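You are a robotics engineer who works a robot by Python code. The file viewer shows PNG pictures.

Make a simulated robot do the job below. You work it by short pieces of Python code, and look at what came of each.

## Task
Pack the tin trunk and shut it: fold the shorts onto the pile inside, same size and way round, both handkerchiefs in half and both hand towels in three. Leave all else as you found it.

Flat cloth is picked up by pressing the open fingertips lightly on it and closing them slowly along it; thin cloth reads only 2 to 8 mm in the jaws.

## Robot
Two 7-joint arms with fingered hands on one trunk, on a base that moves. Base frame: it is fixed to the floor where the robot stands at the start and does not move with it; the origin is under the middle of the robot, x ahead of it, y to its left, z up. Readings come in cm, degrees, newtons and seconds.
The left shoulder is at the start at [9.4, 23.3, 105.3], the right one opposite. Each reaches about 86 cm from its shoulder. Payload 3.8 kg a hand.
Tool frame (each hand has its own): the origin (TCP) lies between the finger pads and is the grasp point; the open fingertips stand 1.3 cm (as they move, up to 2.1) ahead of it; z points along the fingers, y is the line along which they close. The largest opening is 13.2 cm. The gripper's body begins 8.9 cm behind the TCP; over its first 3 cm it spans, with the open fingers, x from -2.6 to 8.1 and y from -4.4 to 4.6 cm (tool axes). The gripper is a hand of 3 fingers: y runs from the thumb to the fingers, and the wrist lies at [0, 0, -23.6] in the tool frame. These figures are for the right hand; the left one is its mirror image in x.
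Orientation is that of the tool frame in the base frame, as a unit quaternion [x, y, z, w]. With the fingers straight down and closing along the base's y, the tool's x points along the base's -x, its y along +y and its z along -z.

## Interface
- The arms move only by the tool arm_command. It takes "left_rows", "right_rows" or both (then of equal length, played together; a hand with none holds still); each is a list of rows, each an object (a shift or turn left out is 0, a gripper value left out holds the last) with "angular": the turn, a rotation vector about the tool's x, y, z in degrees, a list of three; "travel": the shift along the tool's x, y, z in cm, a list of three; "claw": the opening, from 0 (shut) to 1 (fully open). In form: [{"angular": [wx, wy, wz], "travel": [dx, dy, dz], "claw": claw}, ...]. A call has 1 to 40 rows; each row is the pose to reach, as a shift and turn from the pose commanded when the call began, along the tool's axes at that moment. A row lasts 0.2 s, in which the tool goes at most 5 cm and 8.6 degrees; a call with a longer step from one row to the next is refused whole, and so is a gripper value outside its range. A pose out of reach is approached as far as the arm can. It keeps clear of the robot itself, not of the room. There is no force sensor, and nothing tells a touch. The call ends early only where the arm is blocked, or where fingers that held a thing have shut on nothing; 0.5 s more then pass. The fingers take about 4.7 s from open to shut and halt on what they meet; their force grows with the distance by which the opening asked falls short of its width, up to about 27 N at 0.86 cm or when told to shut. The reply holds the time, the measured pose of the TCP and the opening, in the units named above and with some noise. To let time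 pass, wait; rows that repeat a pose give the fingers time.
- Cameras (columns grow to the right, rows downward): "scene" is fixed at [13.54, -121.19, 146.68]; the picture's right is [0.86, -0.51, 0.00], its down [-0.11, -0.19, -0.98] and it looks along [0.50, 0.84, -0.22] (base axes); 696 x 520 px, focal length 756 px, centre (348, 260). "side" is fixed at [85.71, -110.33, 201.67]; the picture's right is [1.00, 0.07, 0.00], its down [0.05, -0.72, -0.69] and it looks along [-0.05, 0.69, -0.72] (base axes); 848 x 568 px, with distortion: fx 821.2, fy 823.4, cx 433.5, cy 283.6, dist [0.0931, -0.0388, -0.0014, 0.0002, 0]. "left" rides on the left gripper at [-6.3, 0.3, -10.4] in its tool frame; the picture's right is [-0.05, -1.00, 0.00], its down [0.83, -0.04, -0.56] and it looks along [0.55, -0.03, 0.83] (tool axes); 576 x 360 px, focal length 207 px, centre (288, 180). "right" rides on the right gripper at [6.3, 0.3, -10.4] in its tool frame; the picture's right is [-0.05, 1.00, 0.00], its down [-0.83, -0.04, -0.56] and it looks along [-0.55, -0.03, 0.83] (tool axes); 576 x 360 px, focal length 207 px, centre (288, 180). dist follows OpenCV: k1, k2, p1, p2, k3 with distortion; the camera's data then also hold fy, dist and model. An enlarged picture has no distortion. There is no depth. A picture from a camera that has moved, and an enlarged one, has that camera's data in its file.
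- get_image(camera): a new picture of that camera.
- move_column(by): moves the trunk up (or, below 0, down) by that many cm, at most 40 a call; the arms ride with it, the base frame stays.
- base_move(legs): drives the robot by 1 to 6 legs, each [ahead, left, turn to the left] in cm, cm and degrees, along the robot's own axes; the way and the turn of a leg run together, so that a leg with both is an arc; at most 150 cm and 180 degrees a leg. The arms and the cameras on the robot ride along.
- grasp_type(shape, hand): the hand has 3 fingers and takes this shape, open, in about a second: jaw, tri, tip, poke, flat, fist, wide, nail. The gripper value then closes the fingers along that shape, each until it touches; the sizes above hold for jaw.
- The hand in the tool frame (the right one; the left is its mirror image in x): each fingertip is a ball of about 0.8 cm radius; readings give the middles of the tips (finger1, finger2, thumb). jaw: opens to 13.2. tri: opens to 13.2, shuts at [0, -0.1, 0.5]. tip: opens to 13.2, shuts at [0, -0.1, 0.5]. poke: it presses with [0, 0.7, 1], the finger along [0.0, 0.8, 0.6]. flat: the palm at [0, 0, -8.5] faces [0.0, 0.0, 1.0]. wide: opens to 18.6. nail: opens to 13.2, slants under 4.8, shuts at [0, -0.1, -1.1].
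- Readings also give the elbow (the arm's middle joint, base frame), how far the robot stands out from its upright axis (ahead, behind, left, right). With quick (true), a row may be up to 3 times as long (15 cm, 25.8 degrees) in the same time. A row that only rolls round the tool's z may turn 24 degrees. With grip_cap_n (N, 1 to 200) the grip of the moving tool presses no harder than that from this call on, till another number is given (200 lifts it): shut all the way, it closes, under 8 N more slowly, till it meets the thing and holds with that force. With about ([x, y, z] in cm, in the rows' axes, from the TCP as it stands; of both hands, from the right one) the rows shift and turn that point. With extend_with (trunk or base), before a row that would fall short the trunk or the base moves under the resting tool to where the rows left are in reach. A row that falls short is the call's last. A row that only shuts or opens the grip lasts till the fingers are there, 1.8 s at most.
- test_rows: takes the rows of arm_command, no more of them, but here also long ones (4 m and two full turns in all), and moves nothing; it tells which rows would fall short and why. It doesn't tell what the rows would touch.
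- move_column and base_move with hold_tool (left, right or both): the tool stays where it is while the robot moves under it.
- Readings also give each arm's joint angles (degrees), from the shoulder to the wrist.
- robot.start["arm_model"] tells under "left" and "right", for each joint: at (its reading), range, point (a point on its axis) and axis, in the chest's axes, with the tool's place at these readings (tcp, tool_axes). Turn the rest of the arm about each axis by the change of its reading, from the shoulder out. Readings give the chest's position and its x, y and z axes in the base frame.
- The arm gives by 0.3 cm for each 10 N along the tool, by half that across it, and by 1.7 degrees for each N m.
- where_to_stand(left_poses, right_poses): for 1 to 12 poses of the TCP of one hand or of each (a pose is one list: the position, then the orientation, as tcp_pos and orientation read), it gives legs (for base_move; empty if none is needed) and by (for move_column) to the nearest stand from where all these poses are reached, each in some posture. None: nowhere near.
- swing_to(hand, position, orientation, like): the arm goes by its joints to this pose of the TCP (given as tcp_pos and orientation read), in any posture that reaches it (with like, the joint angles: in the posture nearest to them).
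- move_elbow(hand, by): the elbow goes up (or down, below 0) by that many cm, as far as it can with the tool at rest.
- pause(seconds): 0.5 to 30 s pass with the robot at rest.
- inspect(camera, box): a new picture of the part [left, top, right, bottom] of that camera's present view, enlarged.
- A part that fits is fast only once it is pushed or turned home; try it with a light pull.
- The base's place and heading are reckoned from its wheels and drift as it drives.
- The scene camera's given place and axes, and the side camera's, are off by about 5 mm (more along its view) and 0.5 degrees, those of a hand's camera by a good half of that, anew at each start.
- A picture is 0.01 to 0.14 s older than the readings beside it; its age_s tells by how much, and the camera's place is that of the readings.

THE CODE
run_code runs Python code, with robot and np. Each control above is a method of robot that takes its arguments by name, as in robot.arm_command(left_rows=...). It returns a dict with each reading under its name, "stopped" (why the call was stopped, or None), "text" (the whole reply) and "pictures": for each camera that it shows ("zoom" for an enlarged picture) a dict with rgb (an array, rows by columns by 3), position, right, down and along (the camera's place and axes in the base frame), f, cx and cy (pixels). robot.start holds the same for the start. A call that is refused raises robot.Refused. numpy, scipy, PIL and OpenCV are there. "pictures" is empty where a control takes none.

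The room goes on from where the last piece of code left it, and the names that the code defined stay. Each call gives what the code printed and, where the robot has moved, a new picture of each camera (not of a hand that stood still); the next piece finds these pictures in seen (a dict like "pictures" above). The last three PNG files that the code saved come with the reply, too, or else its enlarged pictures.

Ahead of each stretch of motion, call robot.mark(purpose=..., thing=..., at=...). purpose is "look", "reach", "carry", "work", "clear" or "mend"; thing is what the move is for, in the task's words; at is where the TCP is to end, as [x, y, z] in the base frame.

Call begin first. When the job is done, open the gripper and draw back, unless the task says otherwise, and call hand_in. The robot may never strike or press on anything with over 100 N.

Request:
begin()

```text
The code runs in /workdir/runs/start0.
time_s: 0.0
left_tcp_pos: [55.28, 8.15, 98.8]
left_orientation: [-0.004, 1.0, -0.002, 0.0]
left_finger_gap: 13.19
left_shape: jaw
left_fingertips: [[-1.26, 7.52, 0.52], [1.19, 7.45, 0.49], [-0.02, -7.52, 0.43]]
left_joint angles: [136.3, 51.6, -80.5, 80.5, -70.0, 98.3, -29.5]
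left_elbow: [38.31, 32.21, 117.12]
right_tcp_pos: [30.84, -21.01, 120.95]
right_orientation: [0.001, 1.0, 0.004, -0.003]
right_finger_gap: 13.19
right_shape: jaw
right_fingertips: [[1.15, 7.38, 0.44], [-1.17, 7.47, 0.48], [0.06, -7.49, 0.42]]
right_joint angles: [27.0, 146.4, 50.2, 90.1, -27.0, 113.8, 141.1]
right_elbow: [13.39, -40.61, 130.11]
trunk travel left (down, up): [-34.2, 14.0]
robot x, y, heading: [-0.09, 0.16, 0.0]
stands out: [64.0, 28.0, 39.0, 48.0]
chest position: [4.81, 0.0, 104.09]
chest axes: [[0.8683, 0.0, -0.496], [0.0, 1.0, 0.0], [0.496, 0.0, 0.8683]]
at 0 s; pictures: scene, right, left, side
```

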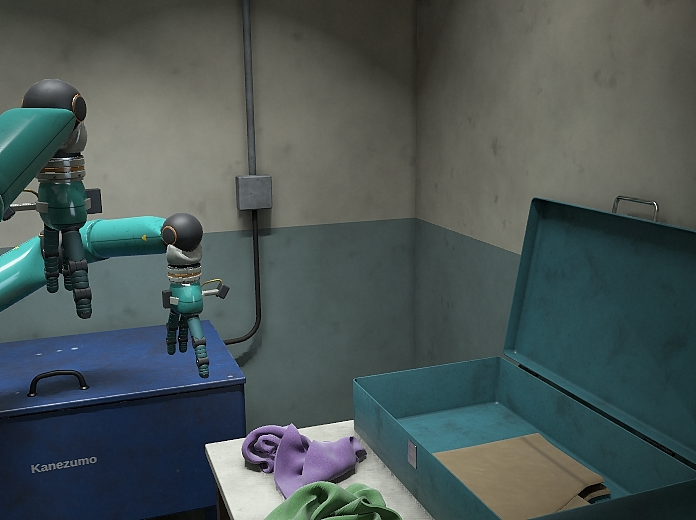

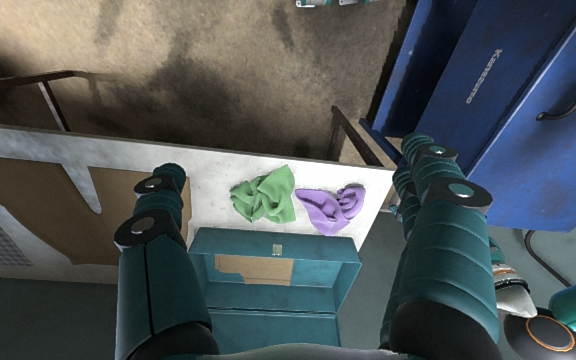

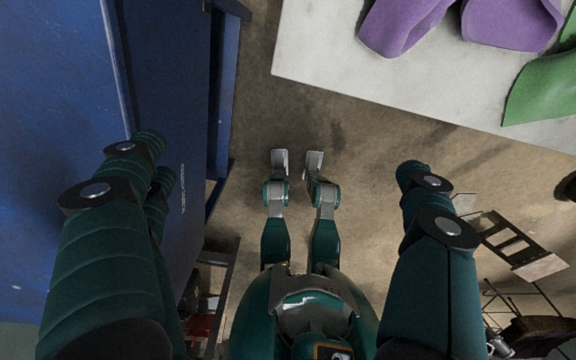

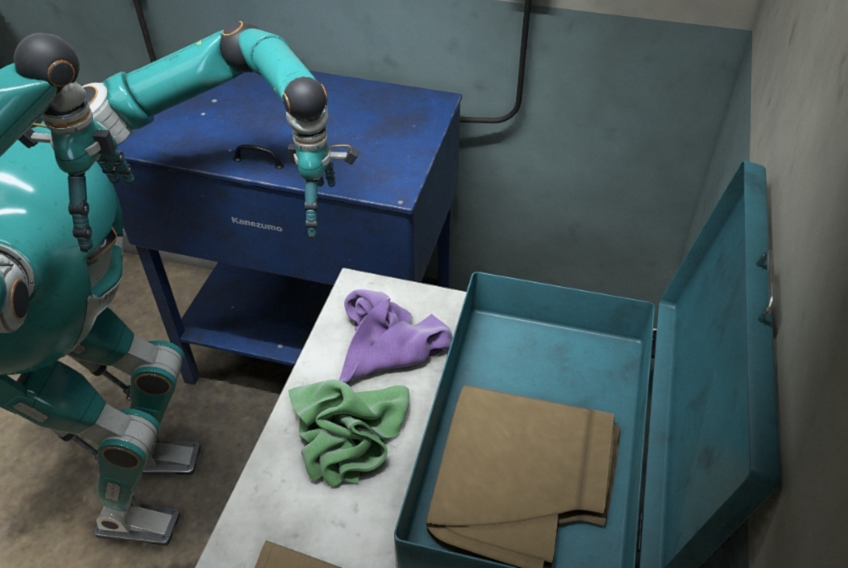

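```python
import numpy as np, cv2, json, os
from PIL import Image
print(os.getcwd())
st=robot.start
for k,v in st.items():
    if k not in('pictures',): print(k, v if k!='text' else '')
for k,p in st['pictures'].items():
    print(k,{a:(b if a!='rgb' else b.shape) for a,b in p.items()})
im=st['pictures']['right']['rgb']
Image.fromarray(im).resize((1728,1080),Image.LANCZOS).save('a.png')
```

```text
/workdir/runs/start0
stopped None
text 
time_s 0.0
left_tcp_pos [55.28, 8.15, 98.8]
left_orientation [-0.004, 1.0, -0.002, 0.0]
left_finger_gap 13.19
left_shape jaw
left_fingertips [[-1.26, 7.52, 0.52], [1.19, 7.45, 0.49], [-0.02, -7.52, 0.43]]
left_joint angles [136.3, 51.6, -80.5, 80.5, -70.0, 98.3, -29.5]
left_elbow [38.31, 32.21, 117.12]
right_tcp_pos [30.84, -21.01, 120.95]
right_orientation [0.001, 1.0, 0.004, -0.003]
right_finger_gap 13.19
right_shape jaw
right_fingertips [[1.15, 7.38, 0.44], [-1.17, 7.47, 0.48], [0.06, -7.49, 0.42]]
right_joint angles [27.0, 146.4, 50.2, 90.1, -27.0, 113.8, 141.1]
right_elbow [13.39, -40.61, 130.11]
trunk travel left (down, up) [-34.2, 14.0]
robot x, y, heading [-0.09, 0.16, 0.0]
stands out [64.0, 28.0, 39.0, 48.0]
chest position [4.81, 0.0, 104.09]
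chest axes [[0.8683, 0.0, -0.496], [0.0, 1.0, 0.0], [0.496, 0.0, 0.8683]]
arm_model {'left': {'at': [136.28, 51.56, -80.45, 80.45, -69.97, 98.3, -29.49], 'range': [[-66.0, 170.0], [-23.0, 147.0], [-147.0, 147.0], [2.0, 144.0], [-164.0, 164.0], [-115.0, 115.0], [-172.0, 172.0]], 'point': [[2.0, 17.39, 0.0], [3.41, 23.25, 3.36], [8.93, 26.76, 10.48], [22.59, 32.21, 27.86], [27.51, 25.56, 33.43], [34.71, 8.21, 40.95], [37.44, 8.19, 36.18]], 'axis': [[0.0, -0.9553, -0.2955], [-0.7227, -0.2043, 0.6603], [-0.5705, -0.3631, -0.7367], [0.7774, 0.0507, -0.627], [-0.3559, 0.8573, -0.372], [0.7535, 0.4987, 0.4284], [-0.4956, 0.0027, 0.8685]], 'slides': [False, False, False, False, False, False, False], 'tcp': [46.43, 8.14, 20.43], 'tool_axes': [[-0.8685, -0.0074, -0.4956], [-0.0051, 1.0, -0.0061], [0.4956, -0.0027, -0.8685]]}, 'right': {'at': [27.01, 146.44, 50.2, 90.12, -26.98, 113.77, 141.13], 'range': [[-66.0, 170.0], [-23.0, 147.0], [-147.0, 147.0], [2.0, 144.0], [-164.0, 164.0], [-115.0, 115.0], [-172.0, 172.0]], 'point': [[2.0, -17.39, 0.0], [2.93, -24.23, 0.21], [0.15, -29.77, 7.63], [-5.45, -40.62, 26.85], [-3.43, -35.57, 35.2], [2.65, -21.24, 48.13], [5.35, -21.19, 43.34]], 'axis': [[0.0, -0.9553, 0.2955], [-0.8909, -0.1342, -0.4338], [-0.2873, -0.5733, 0.7673], [-0.9096, 0.4143, -0.031], [0.3008, 0.7081, 0.6389], [-0.6806, 0.6286, -0.3764], [0.4902, 0.0089, -0.8715]], 'slides': [False, False, False, False, False, False, False], 'tcp': [14.24, -21.02, 27.53], 'tool_axes': [[-0.8716, 0.0015, -0.4902], [-0.0031, 1.0, 0.0085], [0.4902, 0.0089, -0.8715]]}}
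scene {'position': array([  13.54, -121.19,  146.68]), 'right': array([ 0.8612, -0.5082,  0.    ]), 'down': array([-0.1123, -0.1904, -0.9753]), 'along': array([ 0.4956,  0.8399, -0.221 ]), 'f': 756.2, 'cx': 348.0, 'cy': 260.0, 'age_s': 0.036, 'rgb': (520, 696, 3)}
right {'position': array([ 24.68, -20.66, 131.4 ]), 'right': array([0.0542, 0.9985, 0.0096]), 'down': array([ 0.8344, -0.0507,  0.5488]), 'along': array([ 0.5484, -0.0216, -0.8359]), 'f': 207.4, 'cx': 288.0, 'cy': 180.0, 'age_s': 0.029, 'rgb': (360, 576, 3)}
left {'position': array([ 61.57,   8.54, 109.23]), 'right': array([ 0.0587, -0.9983,  0.0018]), 'down': array([-0.8298, -0.0478,  0.5559]), 'along': array([-0.5549, -0.0342, -0.8312]), 'f': 207.4, 'cx': 288.0, 'cy': 180.0, 'age_s': 0.028, 'rgb': (360, 576, 3)}
side {'position': array([  85.71, -110.33,  201.67]), 'right': array([0.9974, 0.0726, 0.    ]), 'down': array([ 0.0523, -0.7181, -0.694 ]), 'along': array([-0.0504,  0.6922, -0.72  ]), 'f': 821.2, 'cx': 433.5, 'cy': 283.6, 'fy': 823.4, 'dist': array([ 0.0931, -0.0388, -0.0014,  0.0002,  0.    ]), 'model': 'radial', 'age_s': 0.028, 'rgb': (568, 848, 3)}
at 0 s; pictures: a.png
```

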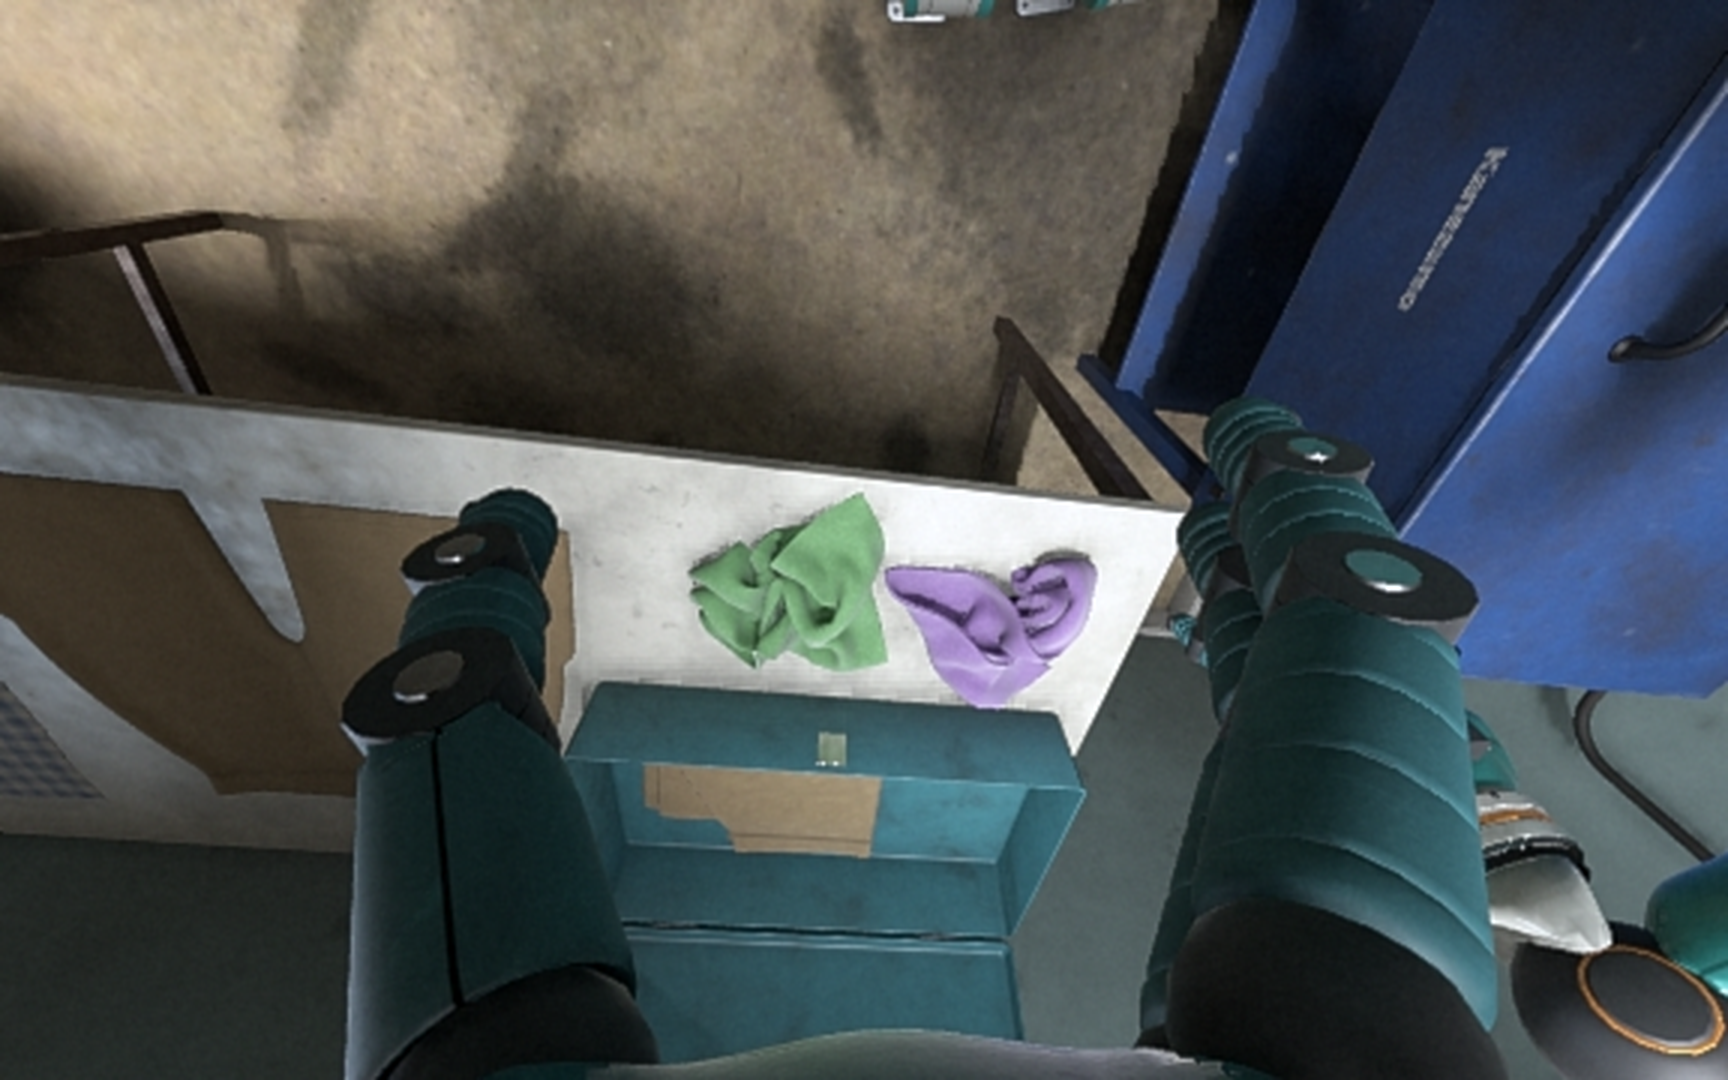

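```python
def save(r,name):
    p=r['pictures']['zoom']; Image.fromarray(p['rgb']).save(name); return p
z1=save(robot.inspect(camera='side',box=[240,240,760,568]),'z1.png')
z2=save(robot.inspect(camera='right',box=[0,110,200,300]),'z2.png')
z3=save(robot.inspect(camera='scene',box=[200,170,696,520]),'z3.png')
for z in (z1,z2,z3): print({a:(b if a!='rgb' else b.shape) for a,b in z.items()})
```

```text
{'position': array([  85.71, -110.33,  201.67]), 'right': array([0.9974, 0.0726, 0.    ]), 'down': array([ 0.0523, -0.7181, -0.694 ]), 'along': array([-0.0504,  0.6922, -0.72  ]), 'f': 1353.7, 'cx': 317.2, 'cy': 99.6, 'age_s': 0.028, 'rgb': (572, 848, 3)}
{'position': array([ 24.68, -20.66, 131.4 ]), 'right': array([0.0542, 0.9985, 0.0096]), 'down': array([ 0.8344, -0.0507,  0.5488]), 'along': array([ 0.5484, -0.0216, -0.8359]), 'f': 392.9, 'cx': 545.7, 'cy': 132.6, 'age_s': 0.029, 'rgb': (360, 576, 3)}
{'position': array([  13.54, -121.19,  146.68]), 'right': array([ 0.8612, -0.5082,  0.    ]), 'down': array([-0.1123, -0.1904, -0.9753]), 'along': array([ 0.4956,  0.8399, -0.221 ]), 'f': 1061.1, 'cx': 207.7, 'cy': 155.2, 'age_s': 0.036, 'rgb': (520, 696, 3)}
at 0 s; pictures: z1.png, z2.png, z3.png
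```

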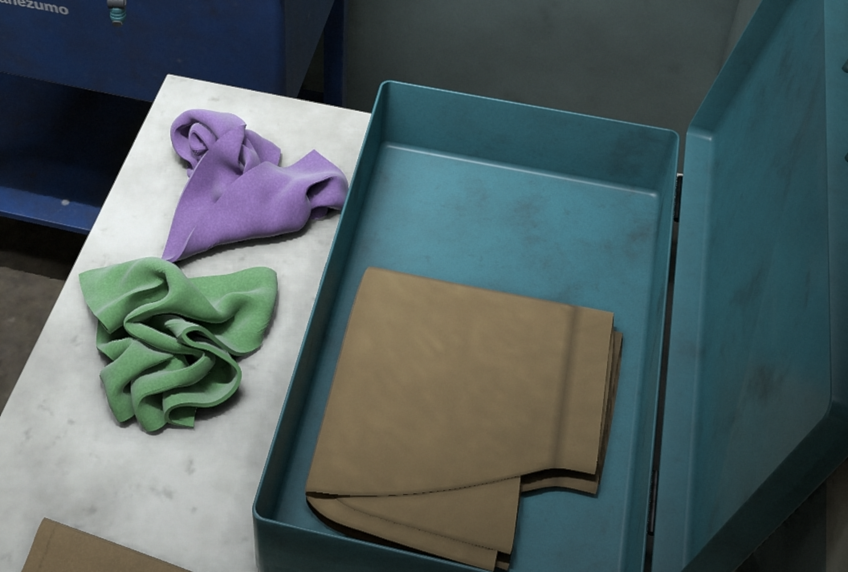

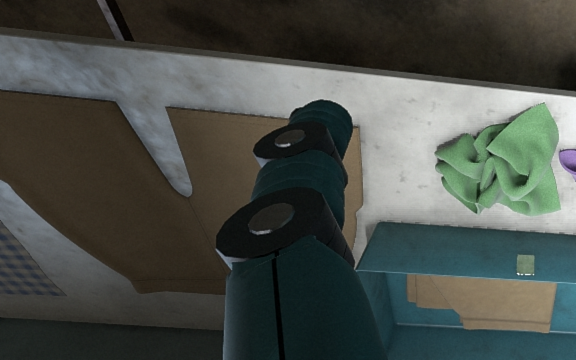

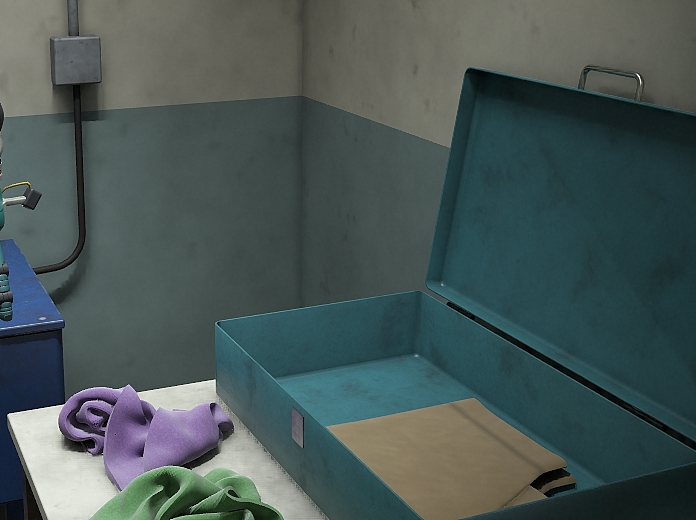

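```python
from scipy.spatial.transform import Rotation as Rot
def ray(p,u,v):
    x=(u-p['cx'])/p['f']; y=(v-p['cy'])/p.get('fy',p['f'])
    if 'dist' in p and p['dist'] is not None:
        K=np.array([[p['f'],0,p['cx']],[0,p.get('fy',p['f']),p['cy']],[0,0,1]])
        x,y=cv2.undistortPoints(np.array([[[u,v]]],float),K,np.array(p['dist']))[0,0]
    d=np.array(p['along'])+x*np.array(p['right'])+y*np.array(p['down'])
    return np.array(p['position'],float),d/np.linalg.norm(d)
def onz(p,u,v,z):
    o,d=ray(p,u,v); return o+d*(z-o[2])/d[2]
def tri(*obs):
    A=np.zeros((3,3));b=np.zeros(3);rs=[]
    for p,u,v in obs:
        o,d=ray(p,u,v);M=np.eye(3)-np.outer(d,d);A+=M;b+=M@o;rs.append((o,M))
    X=np.linalg.solve(A,b)
    return X.round(2),[round(float(np.linalg.norm(M@(X-o))),2) for o,M in rs]
def proj(p,X):
    X=np.atleast_2d(np.array(X,float))-np.array(p['position'])
    c=np.stack([X@np.array(p['right']),X@np.array(p['down']),X@np.array(p['along'])],1)
    x=c[:,0]/c[:,2];y=c[:,1]/c[:,2]
    if 'dist' in p and p['dist'] is not None:
        k1,k2,p1,p2,k3=p['dist'];r2=x*x+y*y;s=1+k1*r2+k2*r2*r2+k3*r2**3
        x,y=x*s+2*p1*x*y+p2*(r2+2*x*x),y*s+p1*(r2+2*y*y)+2*p2*x*y
    return np.stack([p['cx']+p['f']*x,p['cy']+p.get('fy',p['f'])*y],1)
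P0=st['pictures']
print('table corner',tri((z1,168,74),(z3,7,414),(P0['left'],271,74)))
print('trunk front-left top',tri((z1,383,82),(z3,216,322),(P0['right'],1084/3,790/3)))
print('trunk back-left top',tri((z1,678,130),(z3,422,291)))
print('trunk front-right top',tri((z1,254,513),(P0['right'],565/3,757/3)))
print('lid top left',tri((P0['side'],746,162),(z3,468,69)))
print('pile back left',tri((z1,613,312),(z3,474,398),(P0['right'],870/3,857/3)))
print('trunk floor back left',tri((z1,660,193),(z3,417,355)))
print('shorts corner',tri((z1,44,518),(z2,360,127)))
print('green corner',tri((z1,80,273),(P0['left'],502,126),(z2,544,103)))
```

```text
table corner (array([58.1 , 10.31, 79.19]), [0.36, 0.59, 0.25])
trunk front-left top (array([8.568e+01, 2.000e-02, 9.036e+01]), [0.38, 0.67, 0.38])
trunk back-left top (array([118.3 ,  -6.68,  91.5 ]), [0.42, 0.42])
trunk front-right top (array([ 76.19, -53.86,  90.05]), [0.29, 0.29])
lid top left (array([125.05,  -7.53, 124.54]), [0.13, 0.13])
pile back left (array([111.6 , -24.46,  82.24]), [0.55, 0.97, 0.6])
trunk floor back left (array([118.1 ,  -6.72,  81.05]), [0.2, 0.2])
shorts corner (array([ 55.33, -50.75,  79.98]), [0.38, 0.38])
green corner (array([ 53.09, -22.21,  80.46]), [0.14, 0.37, 0.33])
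at 0 s; pictures: none, as the robot has not moved
```

```python
from PIL import ImageDraw
def ortho(p,z,xr,yr,s=6,T=None,grid=10):
    # plan view: up = +x, left = +y
    H=int((xr[1]-xr[0])*s);W=int((yr[1]-yr[0])*s)
    xs=xr[1]-(np.arange(H)+.5)/s; ys=yr[1]-(np.arange(W)+.5)/s
    X,Y=np.meshgrid(xs,ys,indexing='ij')
    pts=np.stack([X.ravel(),Y.ravel(),np.full(X.size,z)],1)
    if T is not None: pts=T(pts)
    uv=proj(p,pts).astype(np.float32)
    dep=(pts-np.array(p['position']))@np.array(p['along'])
    uv[dep<1]=-10
    im=cv2.remap(p['rgb'],uv[:,0].reshape(H,W),uv[:,1].reshape(H,W),cv2.INTER_CUBIC)
    I=Image.fromarray(im)
    if grid:
        d=ImageDraw.Draw(I,'RGBA')
        for x in np.arange(np.ceil(xr[0]/grid)*grid,xr[1],grid):
            r=(xr[1]-x)*s; d.line([(0,r),(W,r)],fill=(255,255,0,70)); d.text((2,r),'%g'%x,fill=(255,0,0,255))
        for y in np.arange(np.ceil(yr[0]/grid)*grid,yr[1],grid):
            c=(yr[1]-y)*s; d.line([(c,0),(c,H)],fill=(255,255,0,70)); d.text((c+2,2),'%g'%y,fill=(255,0,0,255))
    return I
ortho(P0['right'],79.6,(20,135),(-190,20),6).save('a.png')
ortho(P0['side'],82,(40,135),(-70,20),10).save('b.png')
```

```text
at 0 s; pictures: a.png, b.png
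```

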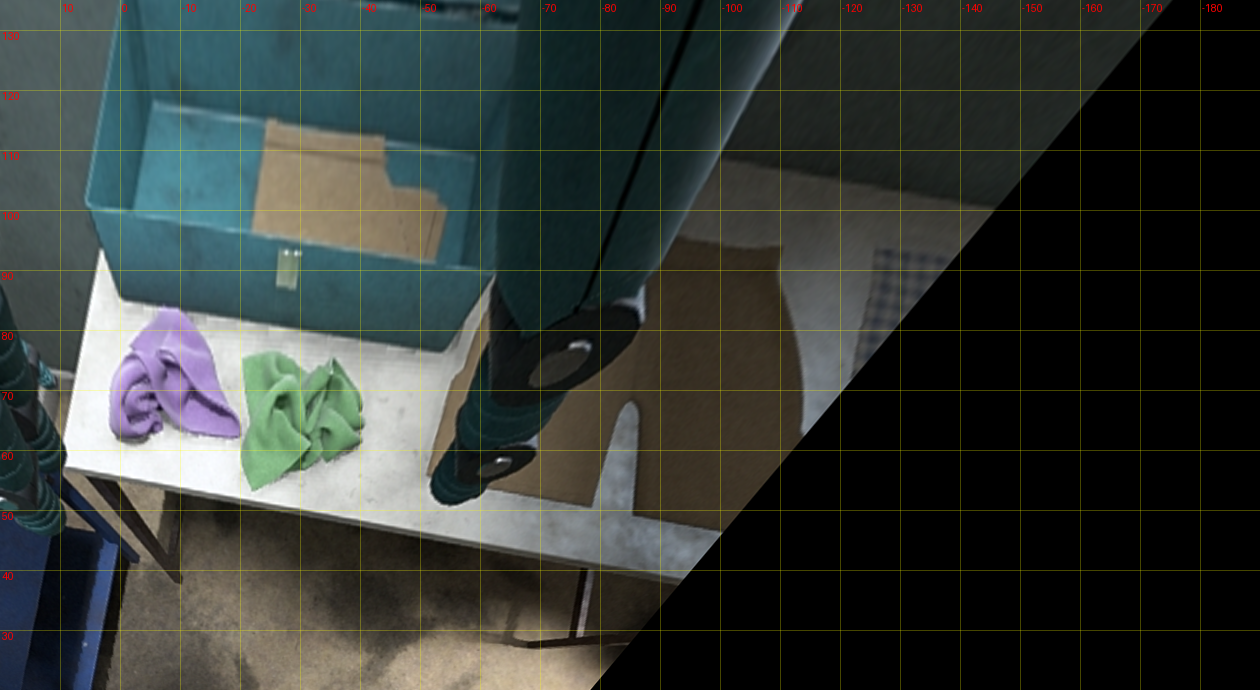

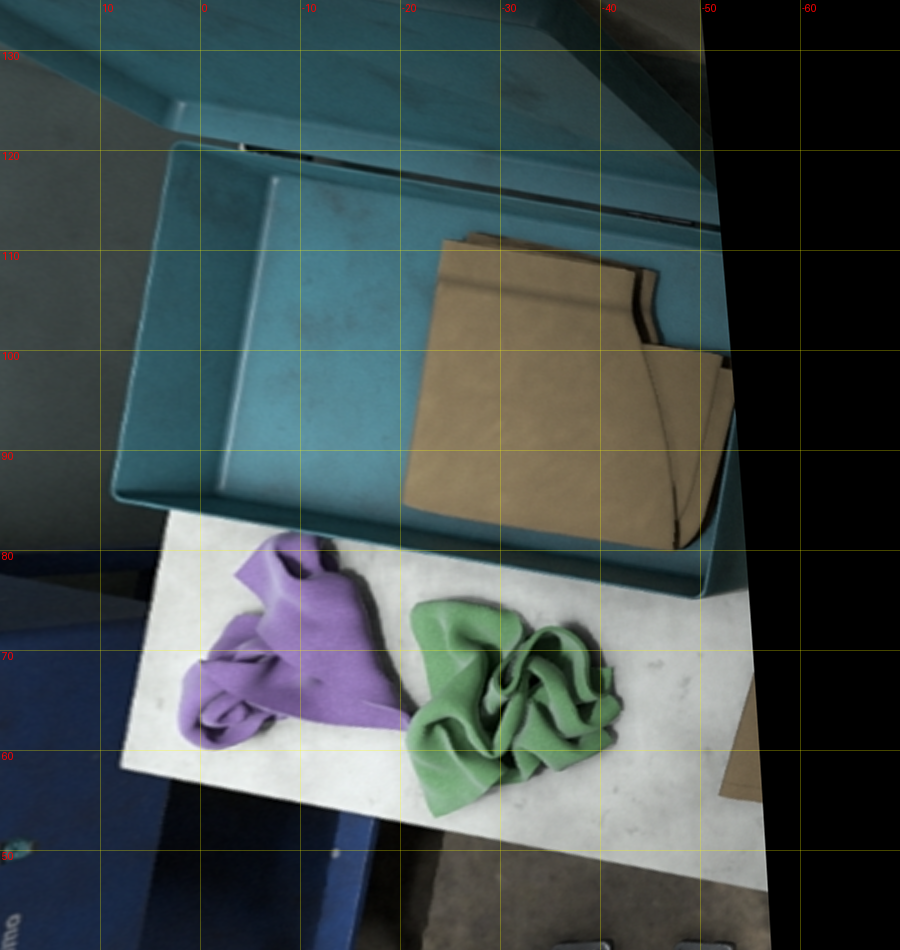

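```python
z1=save(robot.inspect(camera='side',box=[400,370,660,568]),'z1.png')
z2=save(robot.inspect(camera='left',box=[336,140,576,360]),'z2.png')
ortho(P0['left'],0,(-150,90),(-200,80),4,grid=20).save('a.png')
```

```text
at 0 s; pictures: z1.png, z2.png, a.png
```

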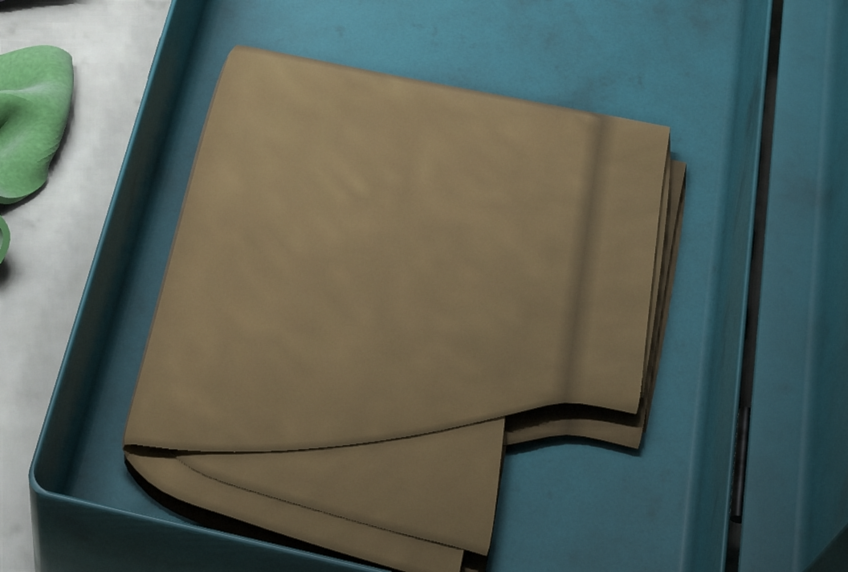

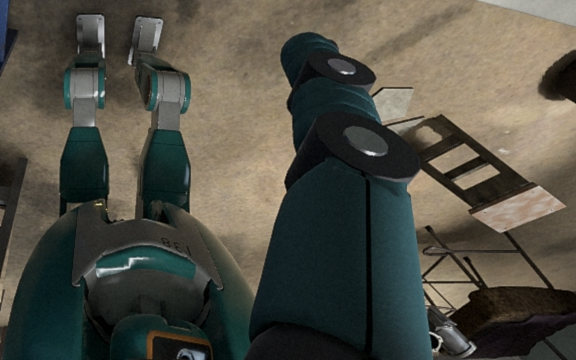

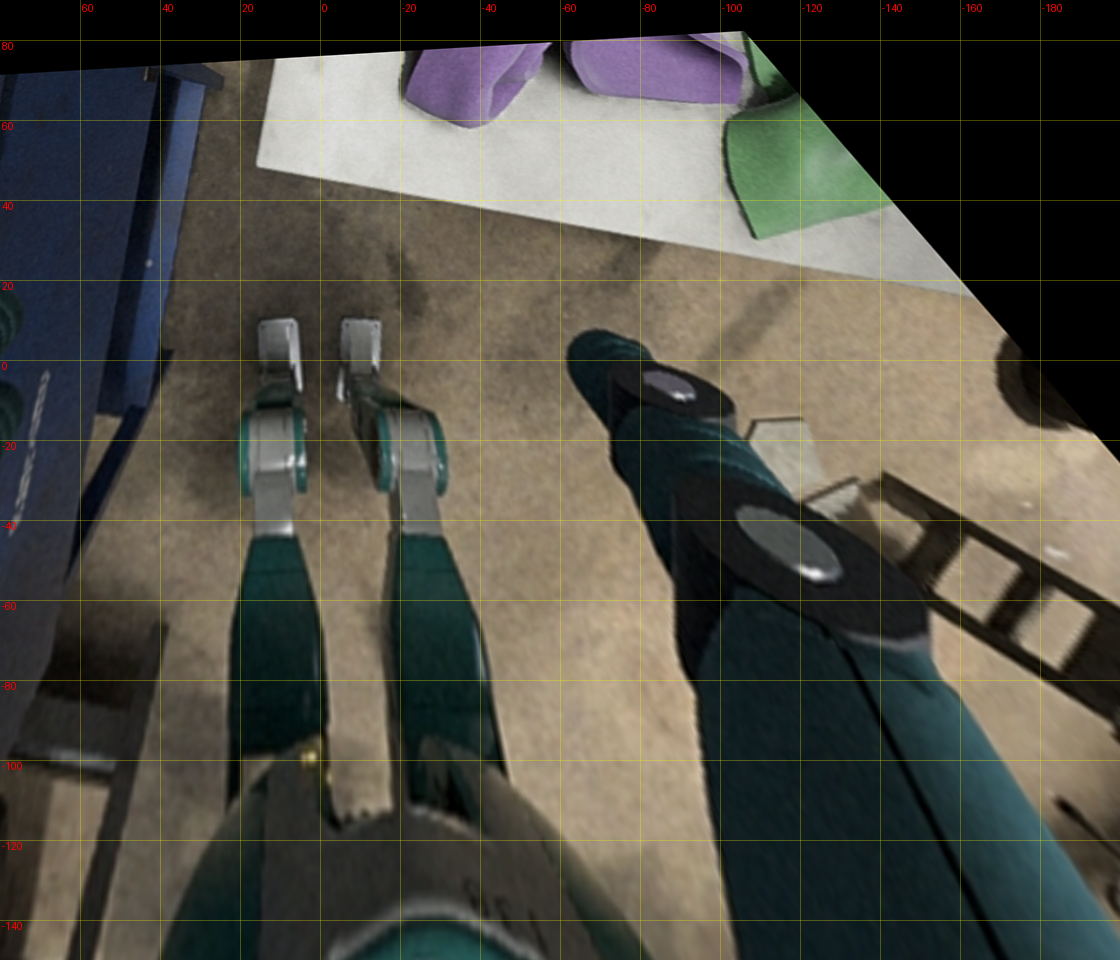

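```python
TH=np.radians(-10.6); TO=np.array([58.1,9.0,0.]); RT=Rot.from_euler('z',TH).as_matrix()
def W(p): return np.asarray(p,float)@RT.T+TO      # table frame -> base frame
def Tb(p): return (np.asarray(p,float)-TO)@RT      # base frame -> table frame
R0=np.diag([-1.,1,-1])
def ori(yaw,tilt=0,tdir=0):
    """tool down, turned by yaw (deg, table frame); fingers tilted by tilt toward table-direction tdir"""
    a=np.radians(tdir); ax=np.array([np.sin(a),-np.cos(a),0])
    return RT@Rot.from_rotvec(ax*np.radians(tilt)).as_matrix()@Rot.from_euler('z',yaw,degrees=True).as_matrix()@R0
def quat(R): return [float(x) for x in Rot.from_matrix(R).as_quat()]
def pose(pt,R): return [float(x) for x in W(pt)]+quat(R)
AM=st['arm_model']
def fk(h,q,full=False):
    m=AM[h]; R=np.eye(3); t=np.zeros(3); pts=[];axs=[]
    for i in range(7):
        p=np.array(m['point'][i]);a=np.array(m['axis'][i])
        pts.append(R@p+t);axs.append(R@a)
        Ri=Rot.from_rotvec(a/np.linalg.norm(a)*np.radians(q[i]-m['at'][i])).as_matrix()
        t=t+R@(p-Ri@p);R=R@Ri
    tcp=R@np.array(m['tcp'])+t; Rt=R@np.array(m['tool_axes']).T
    return (tcp,Rt,np.array(pts),np.array(axs)) if full else (tcp,Rt)
CP=np.array(st['chest position']);CA=np.array(st['chest axes']).T
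for h in('left','right'):
    t,R,pts,ax=fk(h,AM[h]['at'],True)
    print(h,(CA@t+CP).round(1),(CA@R).round(2)); print((pts@CA.T+CP).round(1))
    print(np.linalg.norm(np.diff(pts,axis=0),axis=1).round(1))
for u in (40,50,55):
  for tl in (0,20):
    r=robot.where_to_stand(right_poses=[pose([u,-91,80.8],ori(0,tl))])
    print(u,tl,r['text'])
r=robot.where_to_stand(right_poses=[pose([52,-72,80.8],ori(0,15)),pose([52,-108,80.8],ori(0,15))],left_poses=[pose([10,-62,80.8],ori(180)),pose([10,-120,80.8],ori(180))]);print(r['text'])
```

```text
left [55.3  8.1 98.8] [[-1.   -0.01 -0.  ]
 [-0.01  1.   -0.  ]
 [ 0.   -0.   -1.  ]]
[[  6.5  17.4 103.1]
 [  9.4  23.2 105.3]
 [ 17.8  26.8 108.8]
 [ 38.2  32.2 117.1]
 [ 45.3  25.6 119.5]
 [ 55.3   8.2 122.4]
 [ 55.3   8.2 116.9]]
[ 6.9  9.7 22.8 10.  20.2  5.5]
right [ 30.8 -21.  120.9] [[-1.    0.   -0.01]
 [ 0.    1.    0.01]
 [ 0.01  0.01 -1.  ]]
[[  6.5 -17.4 103.1]
 [  7.5 -24.2 102.8]
 [  8.7 -29.8 110.6]
 [ 13.4 -40.6 130.1]
 [ 19.3 -35.6 136.4]
 [ 31.  -21.2 144.6]
 [ 31.  -21.2 139.1]]
[ 6.9  9.7 22.8 10.  20.2  5.5]
40 0 legs: [[37.5, -30.0, 0.0]]
by: 0.0
40 20 legs: [[30.0, -30.0, 0.0]]
by: 0.0
50 0 legs: [[45.0, -45.0, 0.0]]
by: 10.0
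50 20 legs: [[30.0, -45.0, 0.0]]
by: 0.0
55 0 legs: [[37.5, -60.0, 0.0], [0.0, 0.0, 15.0]]
by: 10.0
55 20 legs: [[45.0, -37.5, 0.0]]
by: 10.0
legs: None
by: None
at 0 s; pictures: scene, side
```

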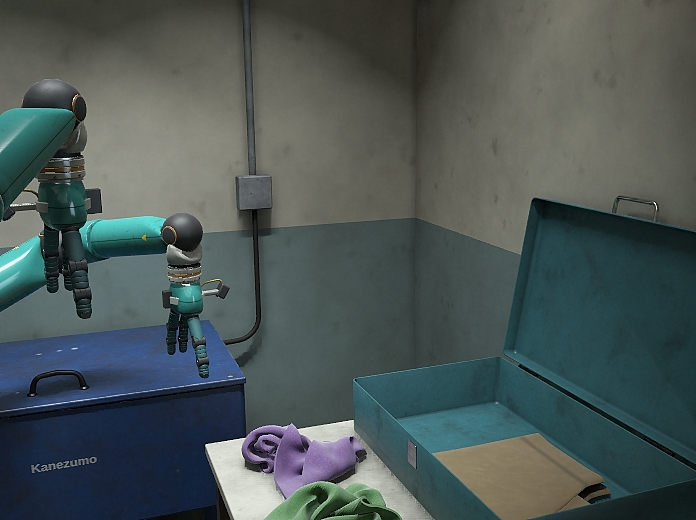

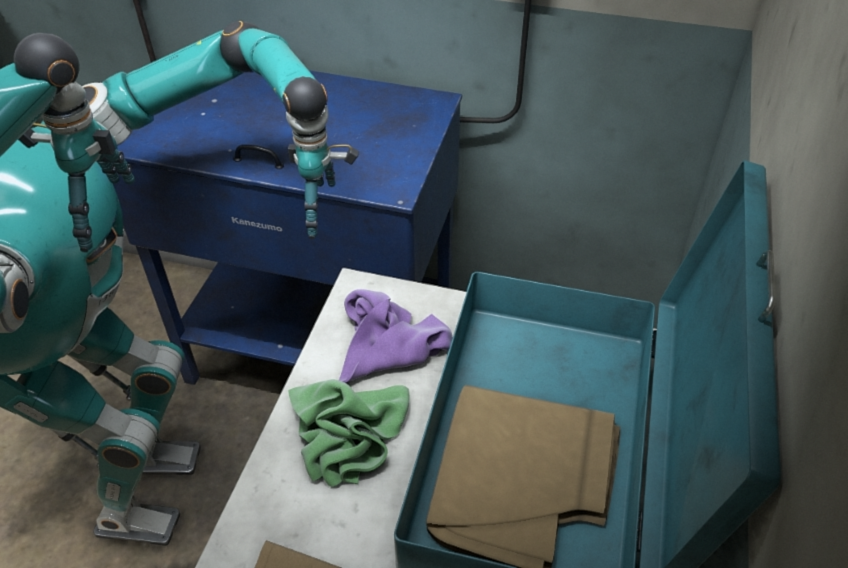

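```python
z1=save(robot.inspect(camera='side',box=[0,100,300,560]),'z1.png')
def sag(p,y,xr,zr,s=6):
    T=lambda q:np.stack([-q[:,1],np.full(len(q),y),q[:,0]],1)
    return ortho(p,0,zr,(-xr[1],-xr[0]),s,T=T)
a=sag(P0['side'],0,(-40,50),(0,140),6); a.save('a.png')
z2=save(robot.inspect(camera='left',box=[200,130,420,360]),'z2.png')
```

```text
at 0 s; pictures: z1.png, a.png, z2.png
```

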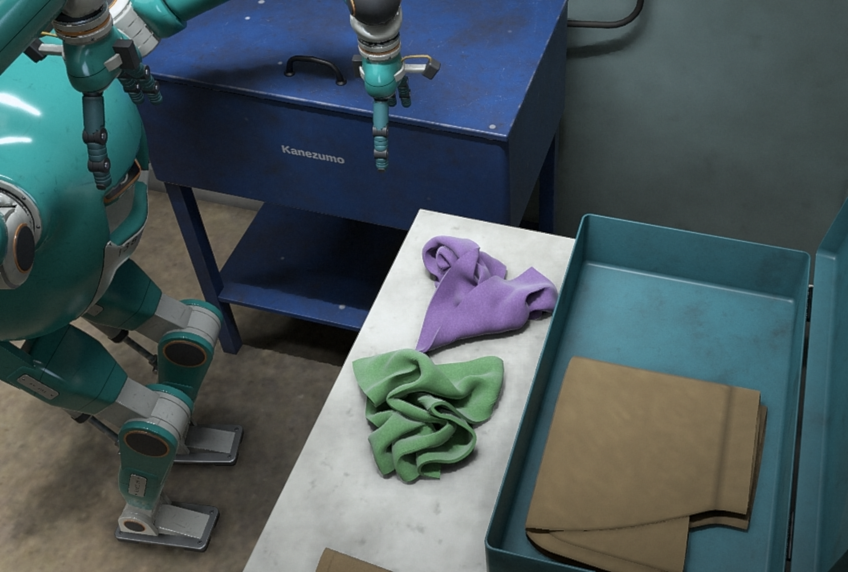

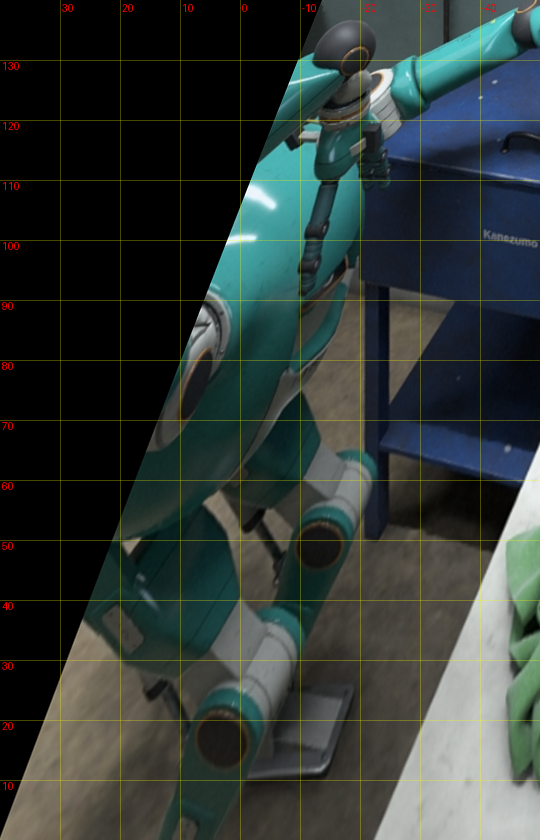

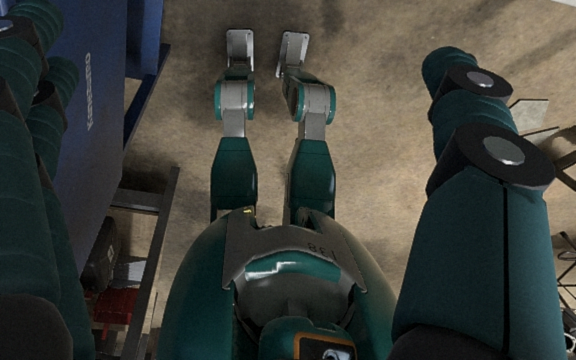

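```python
z2=save(robot.inspect(camera='right',box=[0,120,240,290]),'z2.png')
def tortho(p,z,ur,vr,s=8,grid=10): return ortho(p,z,ur,vr,s,T=W,grid=grid)
tortho(z2,79.7,(-5,70),(-160,-30),9).save('a.png')
tortho(P0['side'],82,(-5,70),(-70,5),12).save('b.png')
for X in ([85.68,0.02,90.36],[118.3,-6.68,91.5],[76.19,-53.86,90.05],[125.05,-7.53,124.54],[55.33,-50.75,80]): print(Tb(X).round(1))
```

```text
[28.8 -3.8 90.4]
[62.1 -4.3 91.5]
[ 29.3 -58.5  90. ]
[ 68.8  -3.9 124.5]
[  8.3 -59.2  80. ]
at 0 s; pictures: z2.png, a.png, b.png
```

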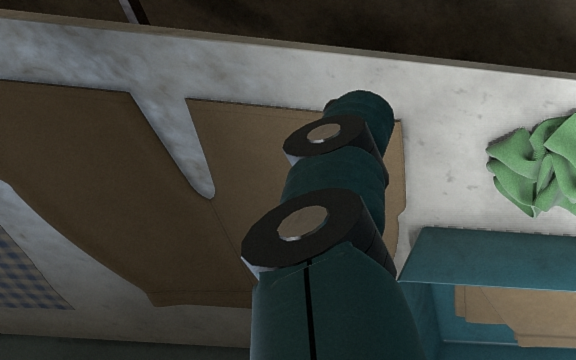

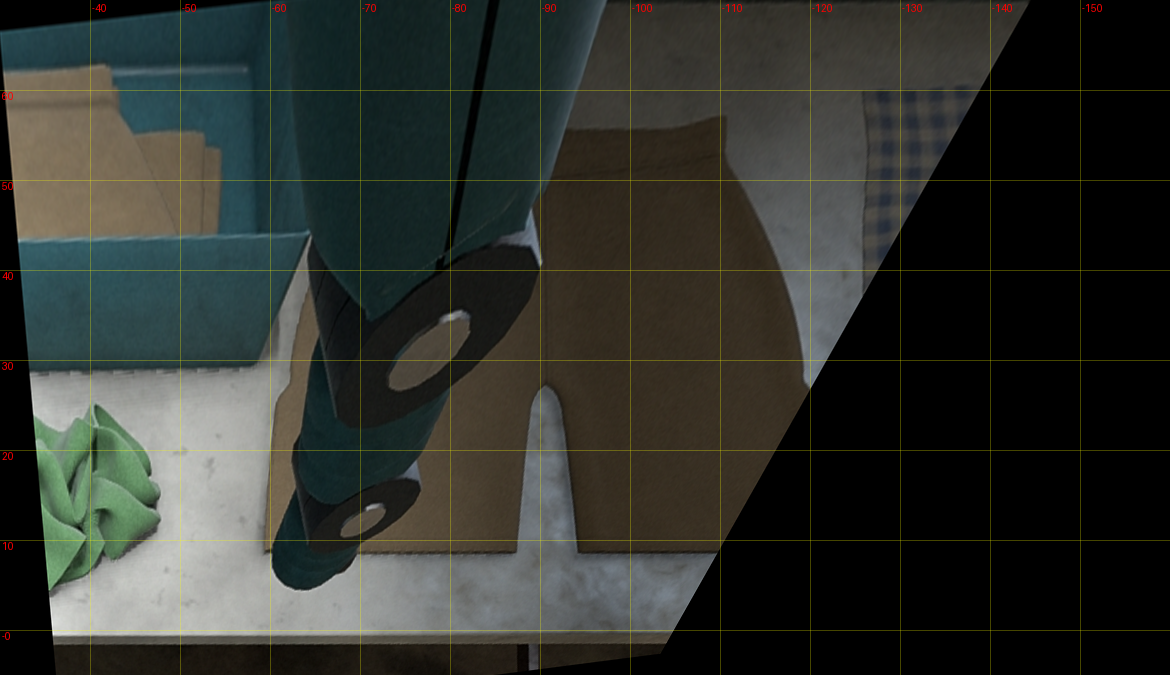

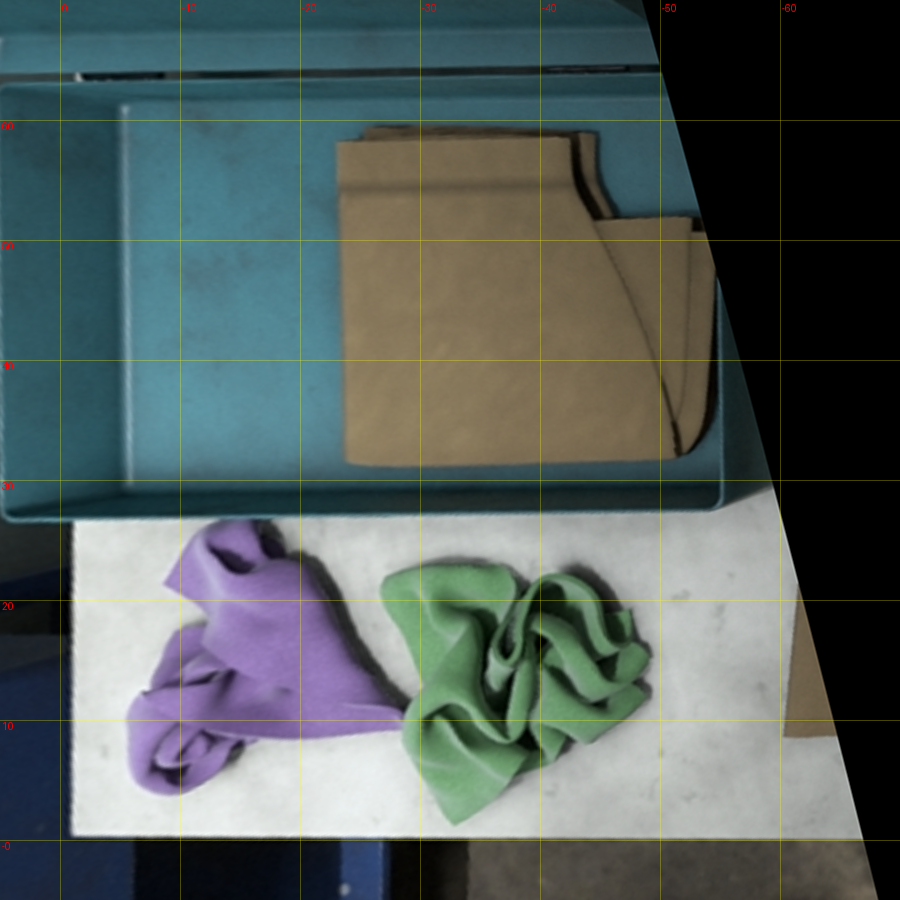

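```python
S={'r':st}   # last readings
CMD={}
def upd(r):
    S['r']=r; return r
def cur(h):
    r=S['r']; return np.array(r[h+'_tcp_pos'],float),Rot.from_quat(r[h+'_orientation']).as_matrix()
def mkrows(p0,R0_,poses):
    rows=[]
    for it in poses:
        p,R=it[0],it[1]
        row={'travel':[float(x) for x in R0_.T@(np.array(p)-p0)],'angular':[float(x) for x in Rot.from_matrix(R0_.T@R).as_rotvec(degrees=True)]}
        if len(it)>2 and it[2] is not None: row['claw']=float(it[2])
        rows.append(row)
    return rows
p0,Rr=cur('right')
Rz=lambda a:Rot.from_euler('z',a,degrees=True).as_matrix()
Ry=lambda a:Rot.from_euler('y',a,degrees=True).as_matrix()
Rx=lambda a:Rot.from_euler('x',a,degrees=True).as_matrix()
ps=[([45,-23,90],R0)]+[([x,-23,80.8],R0) for x in range(50,80,2)]
r=robot.test_rows(right_rows=mkrows(p0,Rr,ps)); print(r['text']); print(r.keys())
ps=[([45,-23,90],R0)]+[([x,-23,80.8],Ry(-20)@R0) for x in range(50,90,2)]
r=robot.test_rows(right_rows=mkrows(p0,Rr,ps)); print(r['text'])
ps=[([45,-23,90],R0)]+[([x,-10,80.8],R0) for x in range(40,16,-2)]
r=robot.test_rows(right_rows=mkrows(p0,Rr,ps)); print(r['text'])
```

```text
right hand would fall short: row 4, 5, 6, 7, 8, 9, 10, 11, 12, 13, 14, 15, 16 (row 4: joint 2 at its end (1 is at the shoulder); short by 0.7 cm and 0.0 degrees; no clear posture reaches the last pose from here; it does with the base 10.0 cm ahead and 0.0 to the left and the trunk moved by -15.0; it does with the tool turned by [0.0, -30.0, 0.0] degrees about the base axes; with extend_with the robot looks for a place from which the rows are in reach)
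right fingertips at the last pose, as now bent (base frame): [[76.8, -15.6, 80.3], [79.2, -15.6, 80.3], [78.0, -30.5, 80.3]]
dict_keys(['stopped', 'text', 'right hand would fall short', 'right fingertips at the last pose, as now bent (base frame)', 'pictures'])
right hand would fall short: row 8, 9, 10, 11, 12, 13, 14, 15, 16, 17, 18, 19, 20, 21 (row 8: joint 2 at its end (1 is at the shoulder); short by 1.0 cm and 0.0 degrees; no clear posture reaches the last pose from here; it does with the base 20.0 cm ahead and 0.0 to the left; with extend_with the robot looks for a place from which the rows are in reach)
right fingertips at the last pose, as now bent (base frame): [[87.0, -15.6, 79.9], [89.3, -15.6, 80.7], [88.1, -30.5, 80.4]]
right hand would fall short: row 2, 3, 4, 5, 6, 7, 8, 9, 10, 11, 12, 13 (row 2: joint 2 at its end (1 is at the shoulder); short by 5.7 cm and 0.0 degrees; no clear posture reaches the last pose from here; it does with the base -7.1 cm ahead and -7.1 to the left; it does with the tool turned by [0.0, 30.0, 0.0] degrees about the base axes; with extend_with the robot looks for a place from which the rows are in reach)
right fingertips at the last pose, as now bent (base frame): [[16.8, -2.6, 80.3], [19.2, -2.6, 80.3], [18.0, -17.5, 80.4]]
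at 0 s; pictures: scene, side
```

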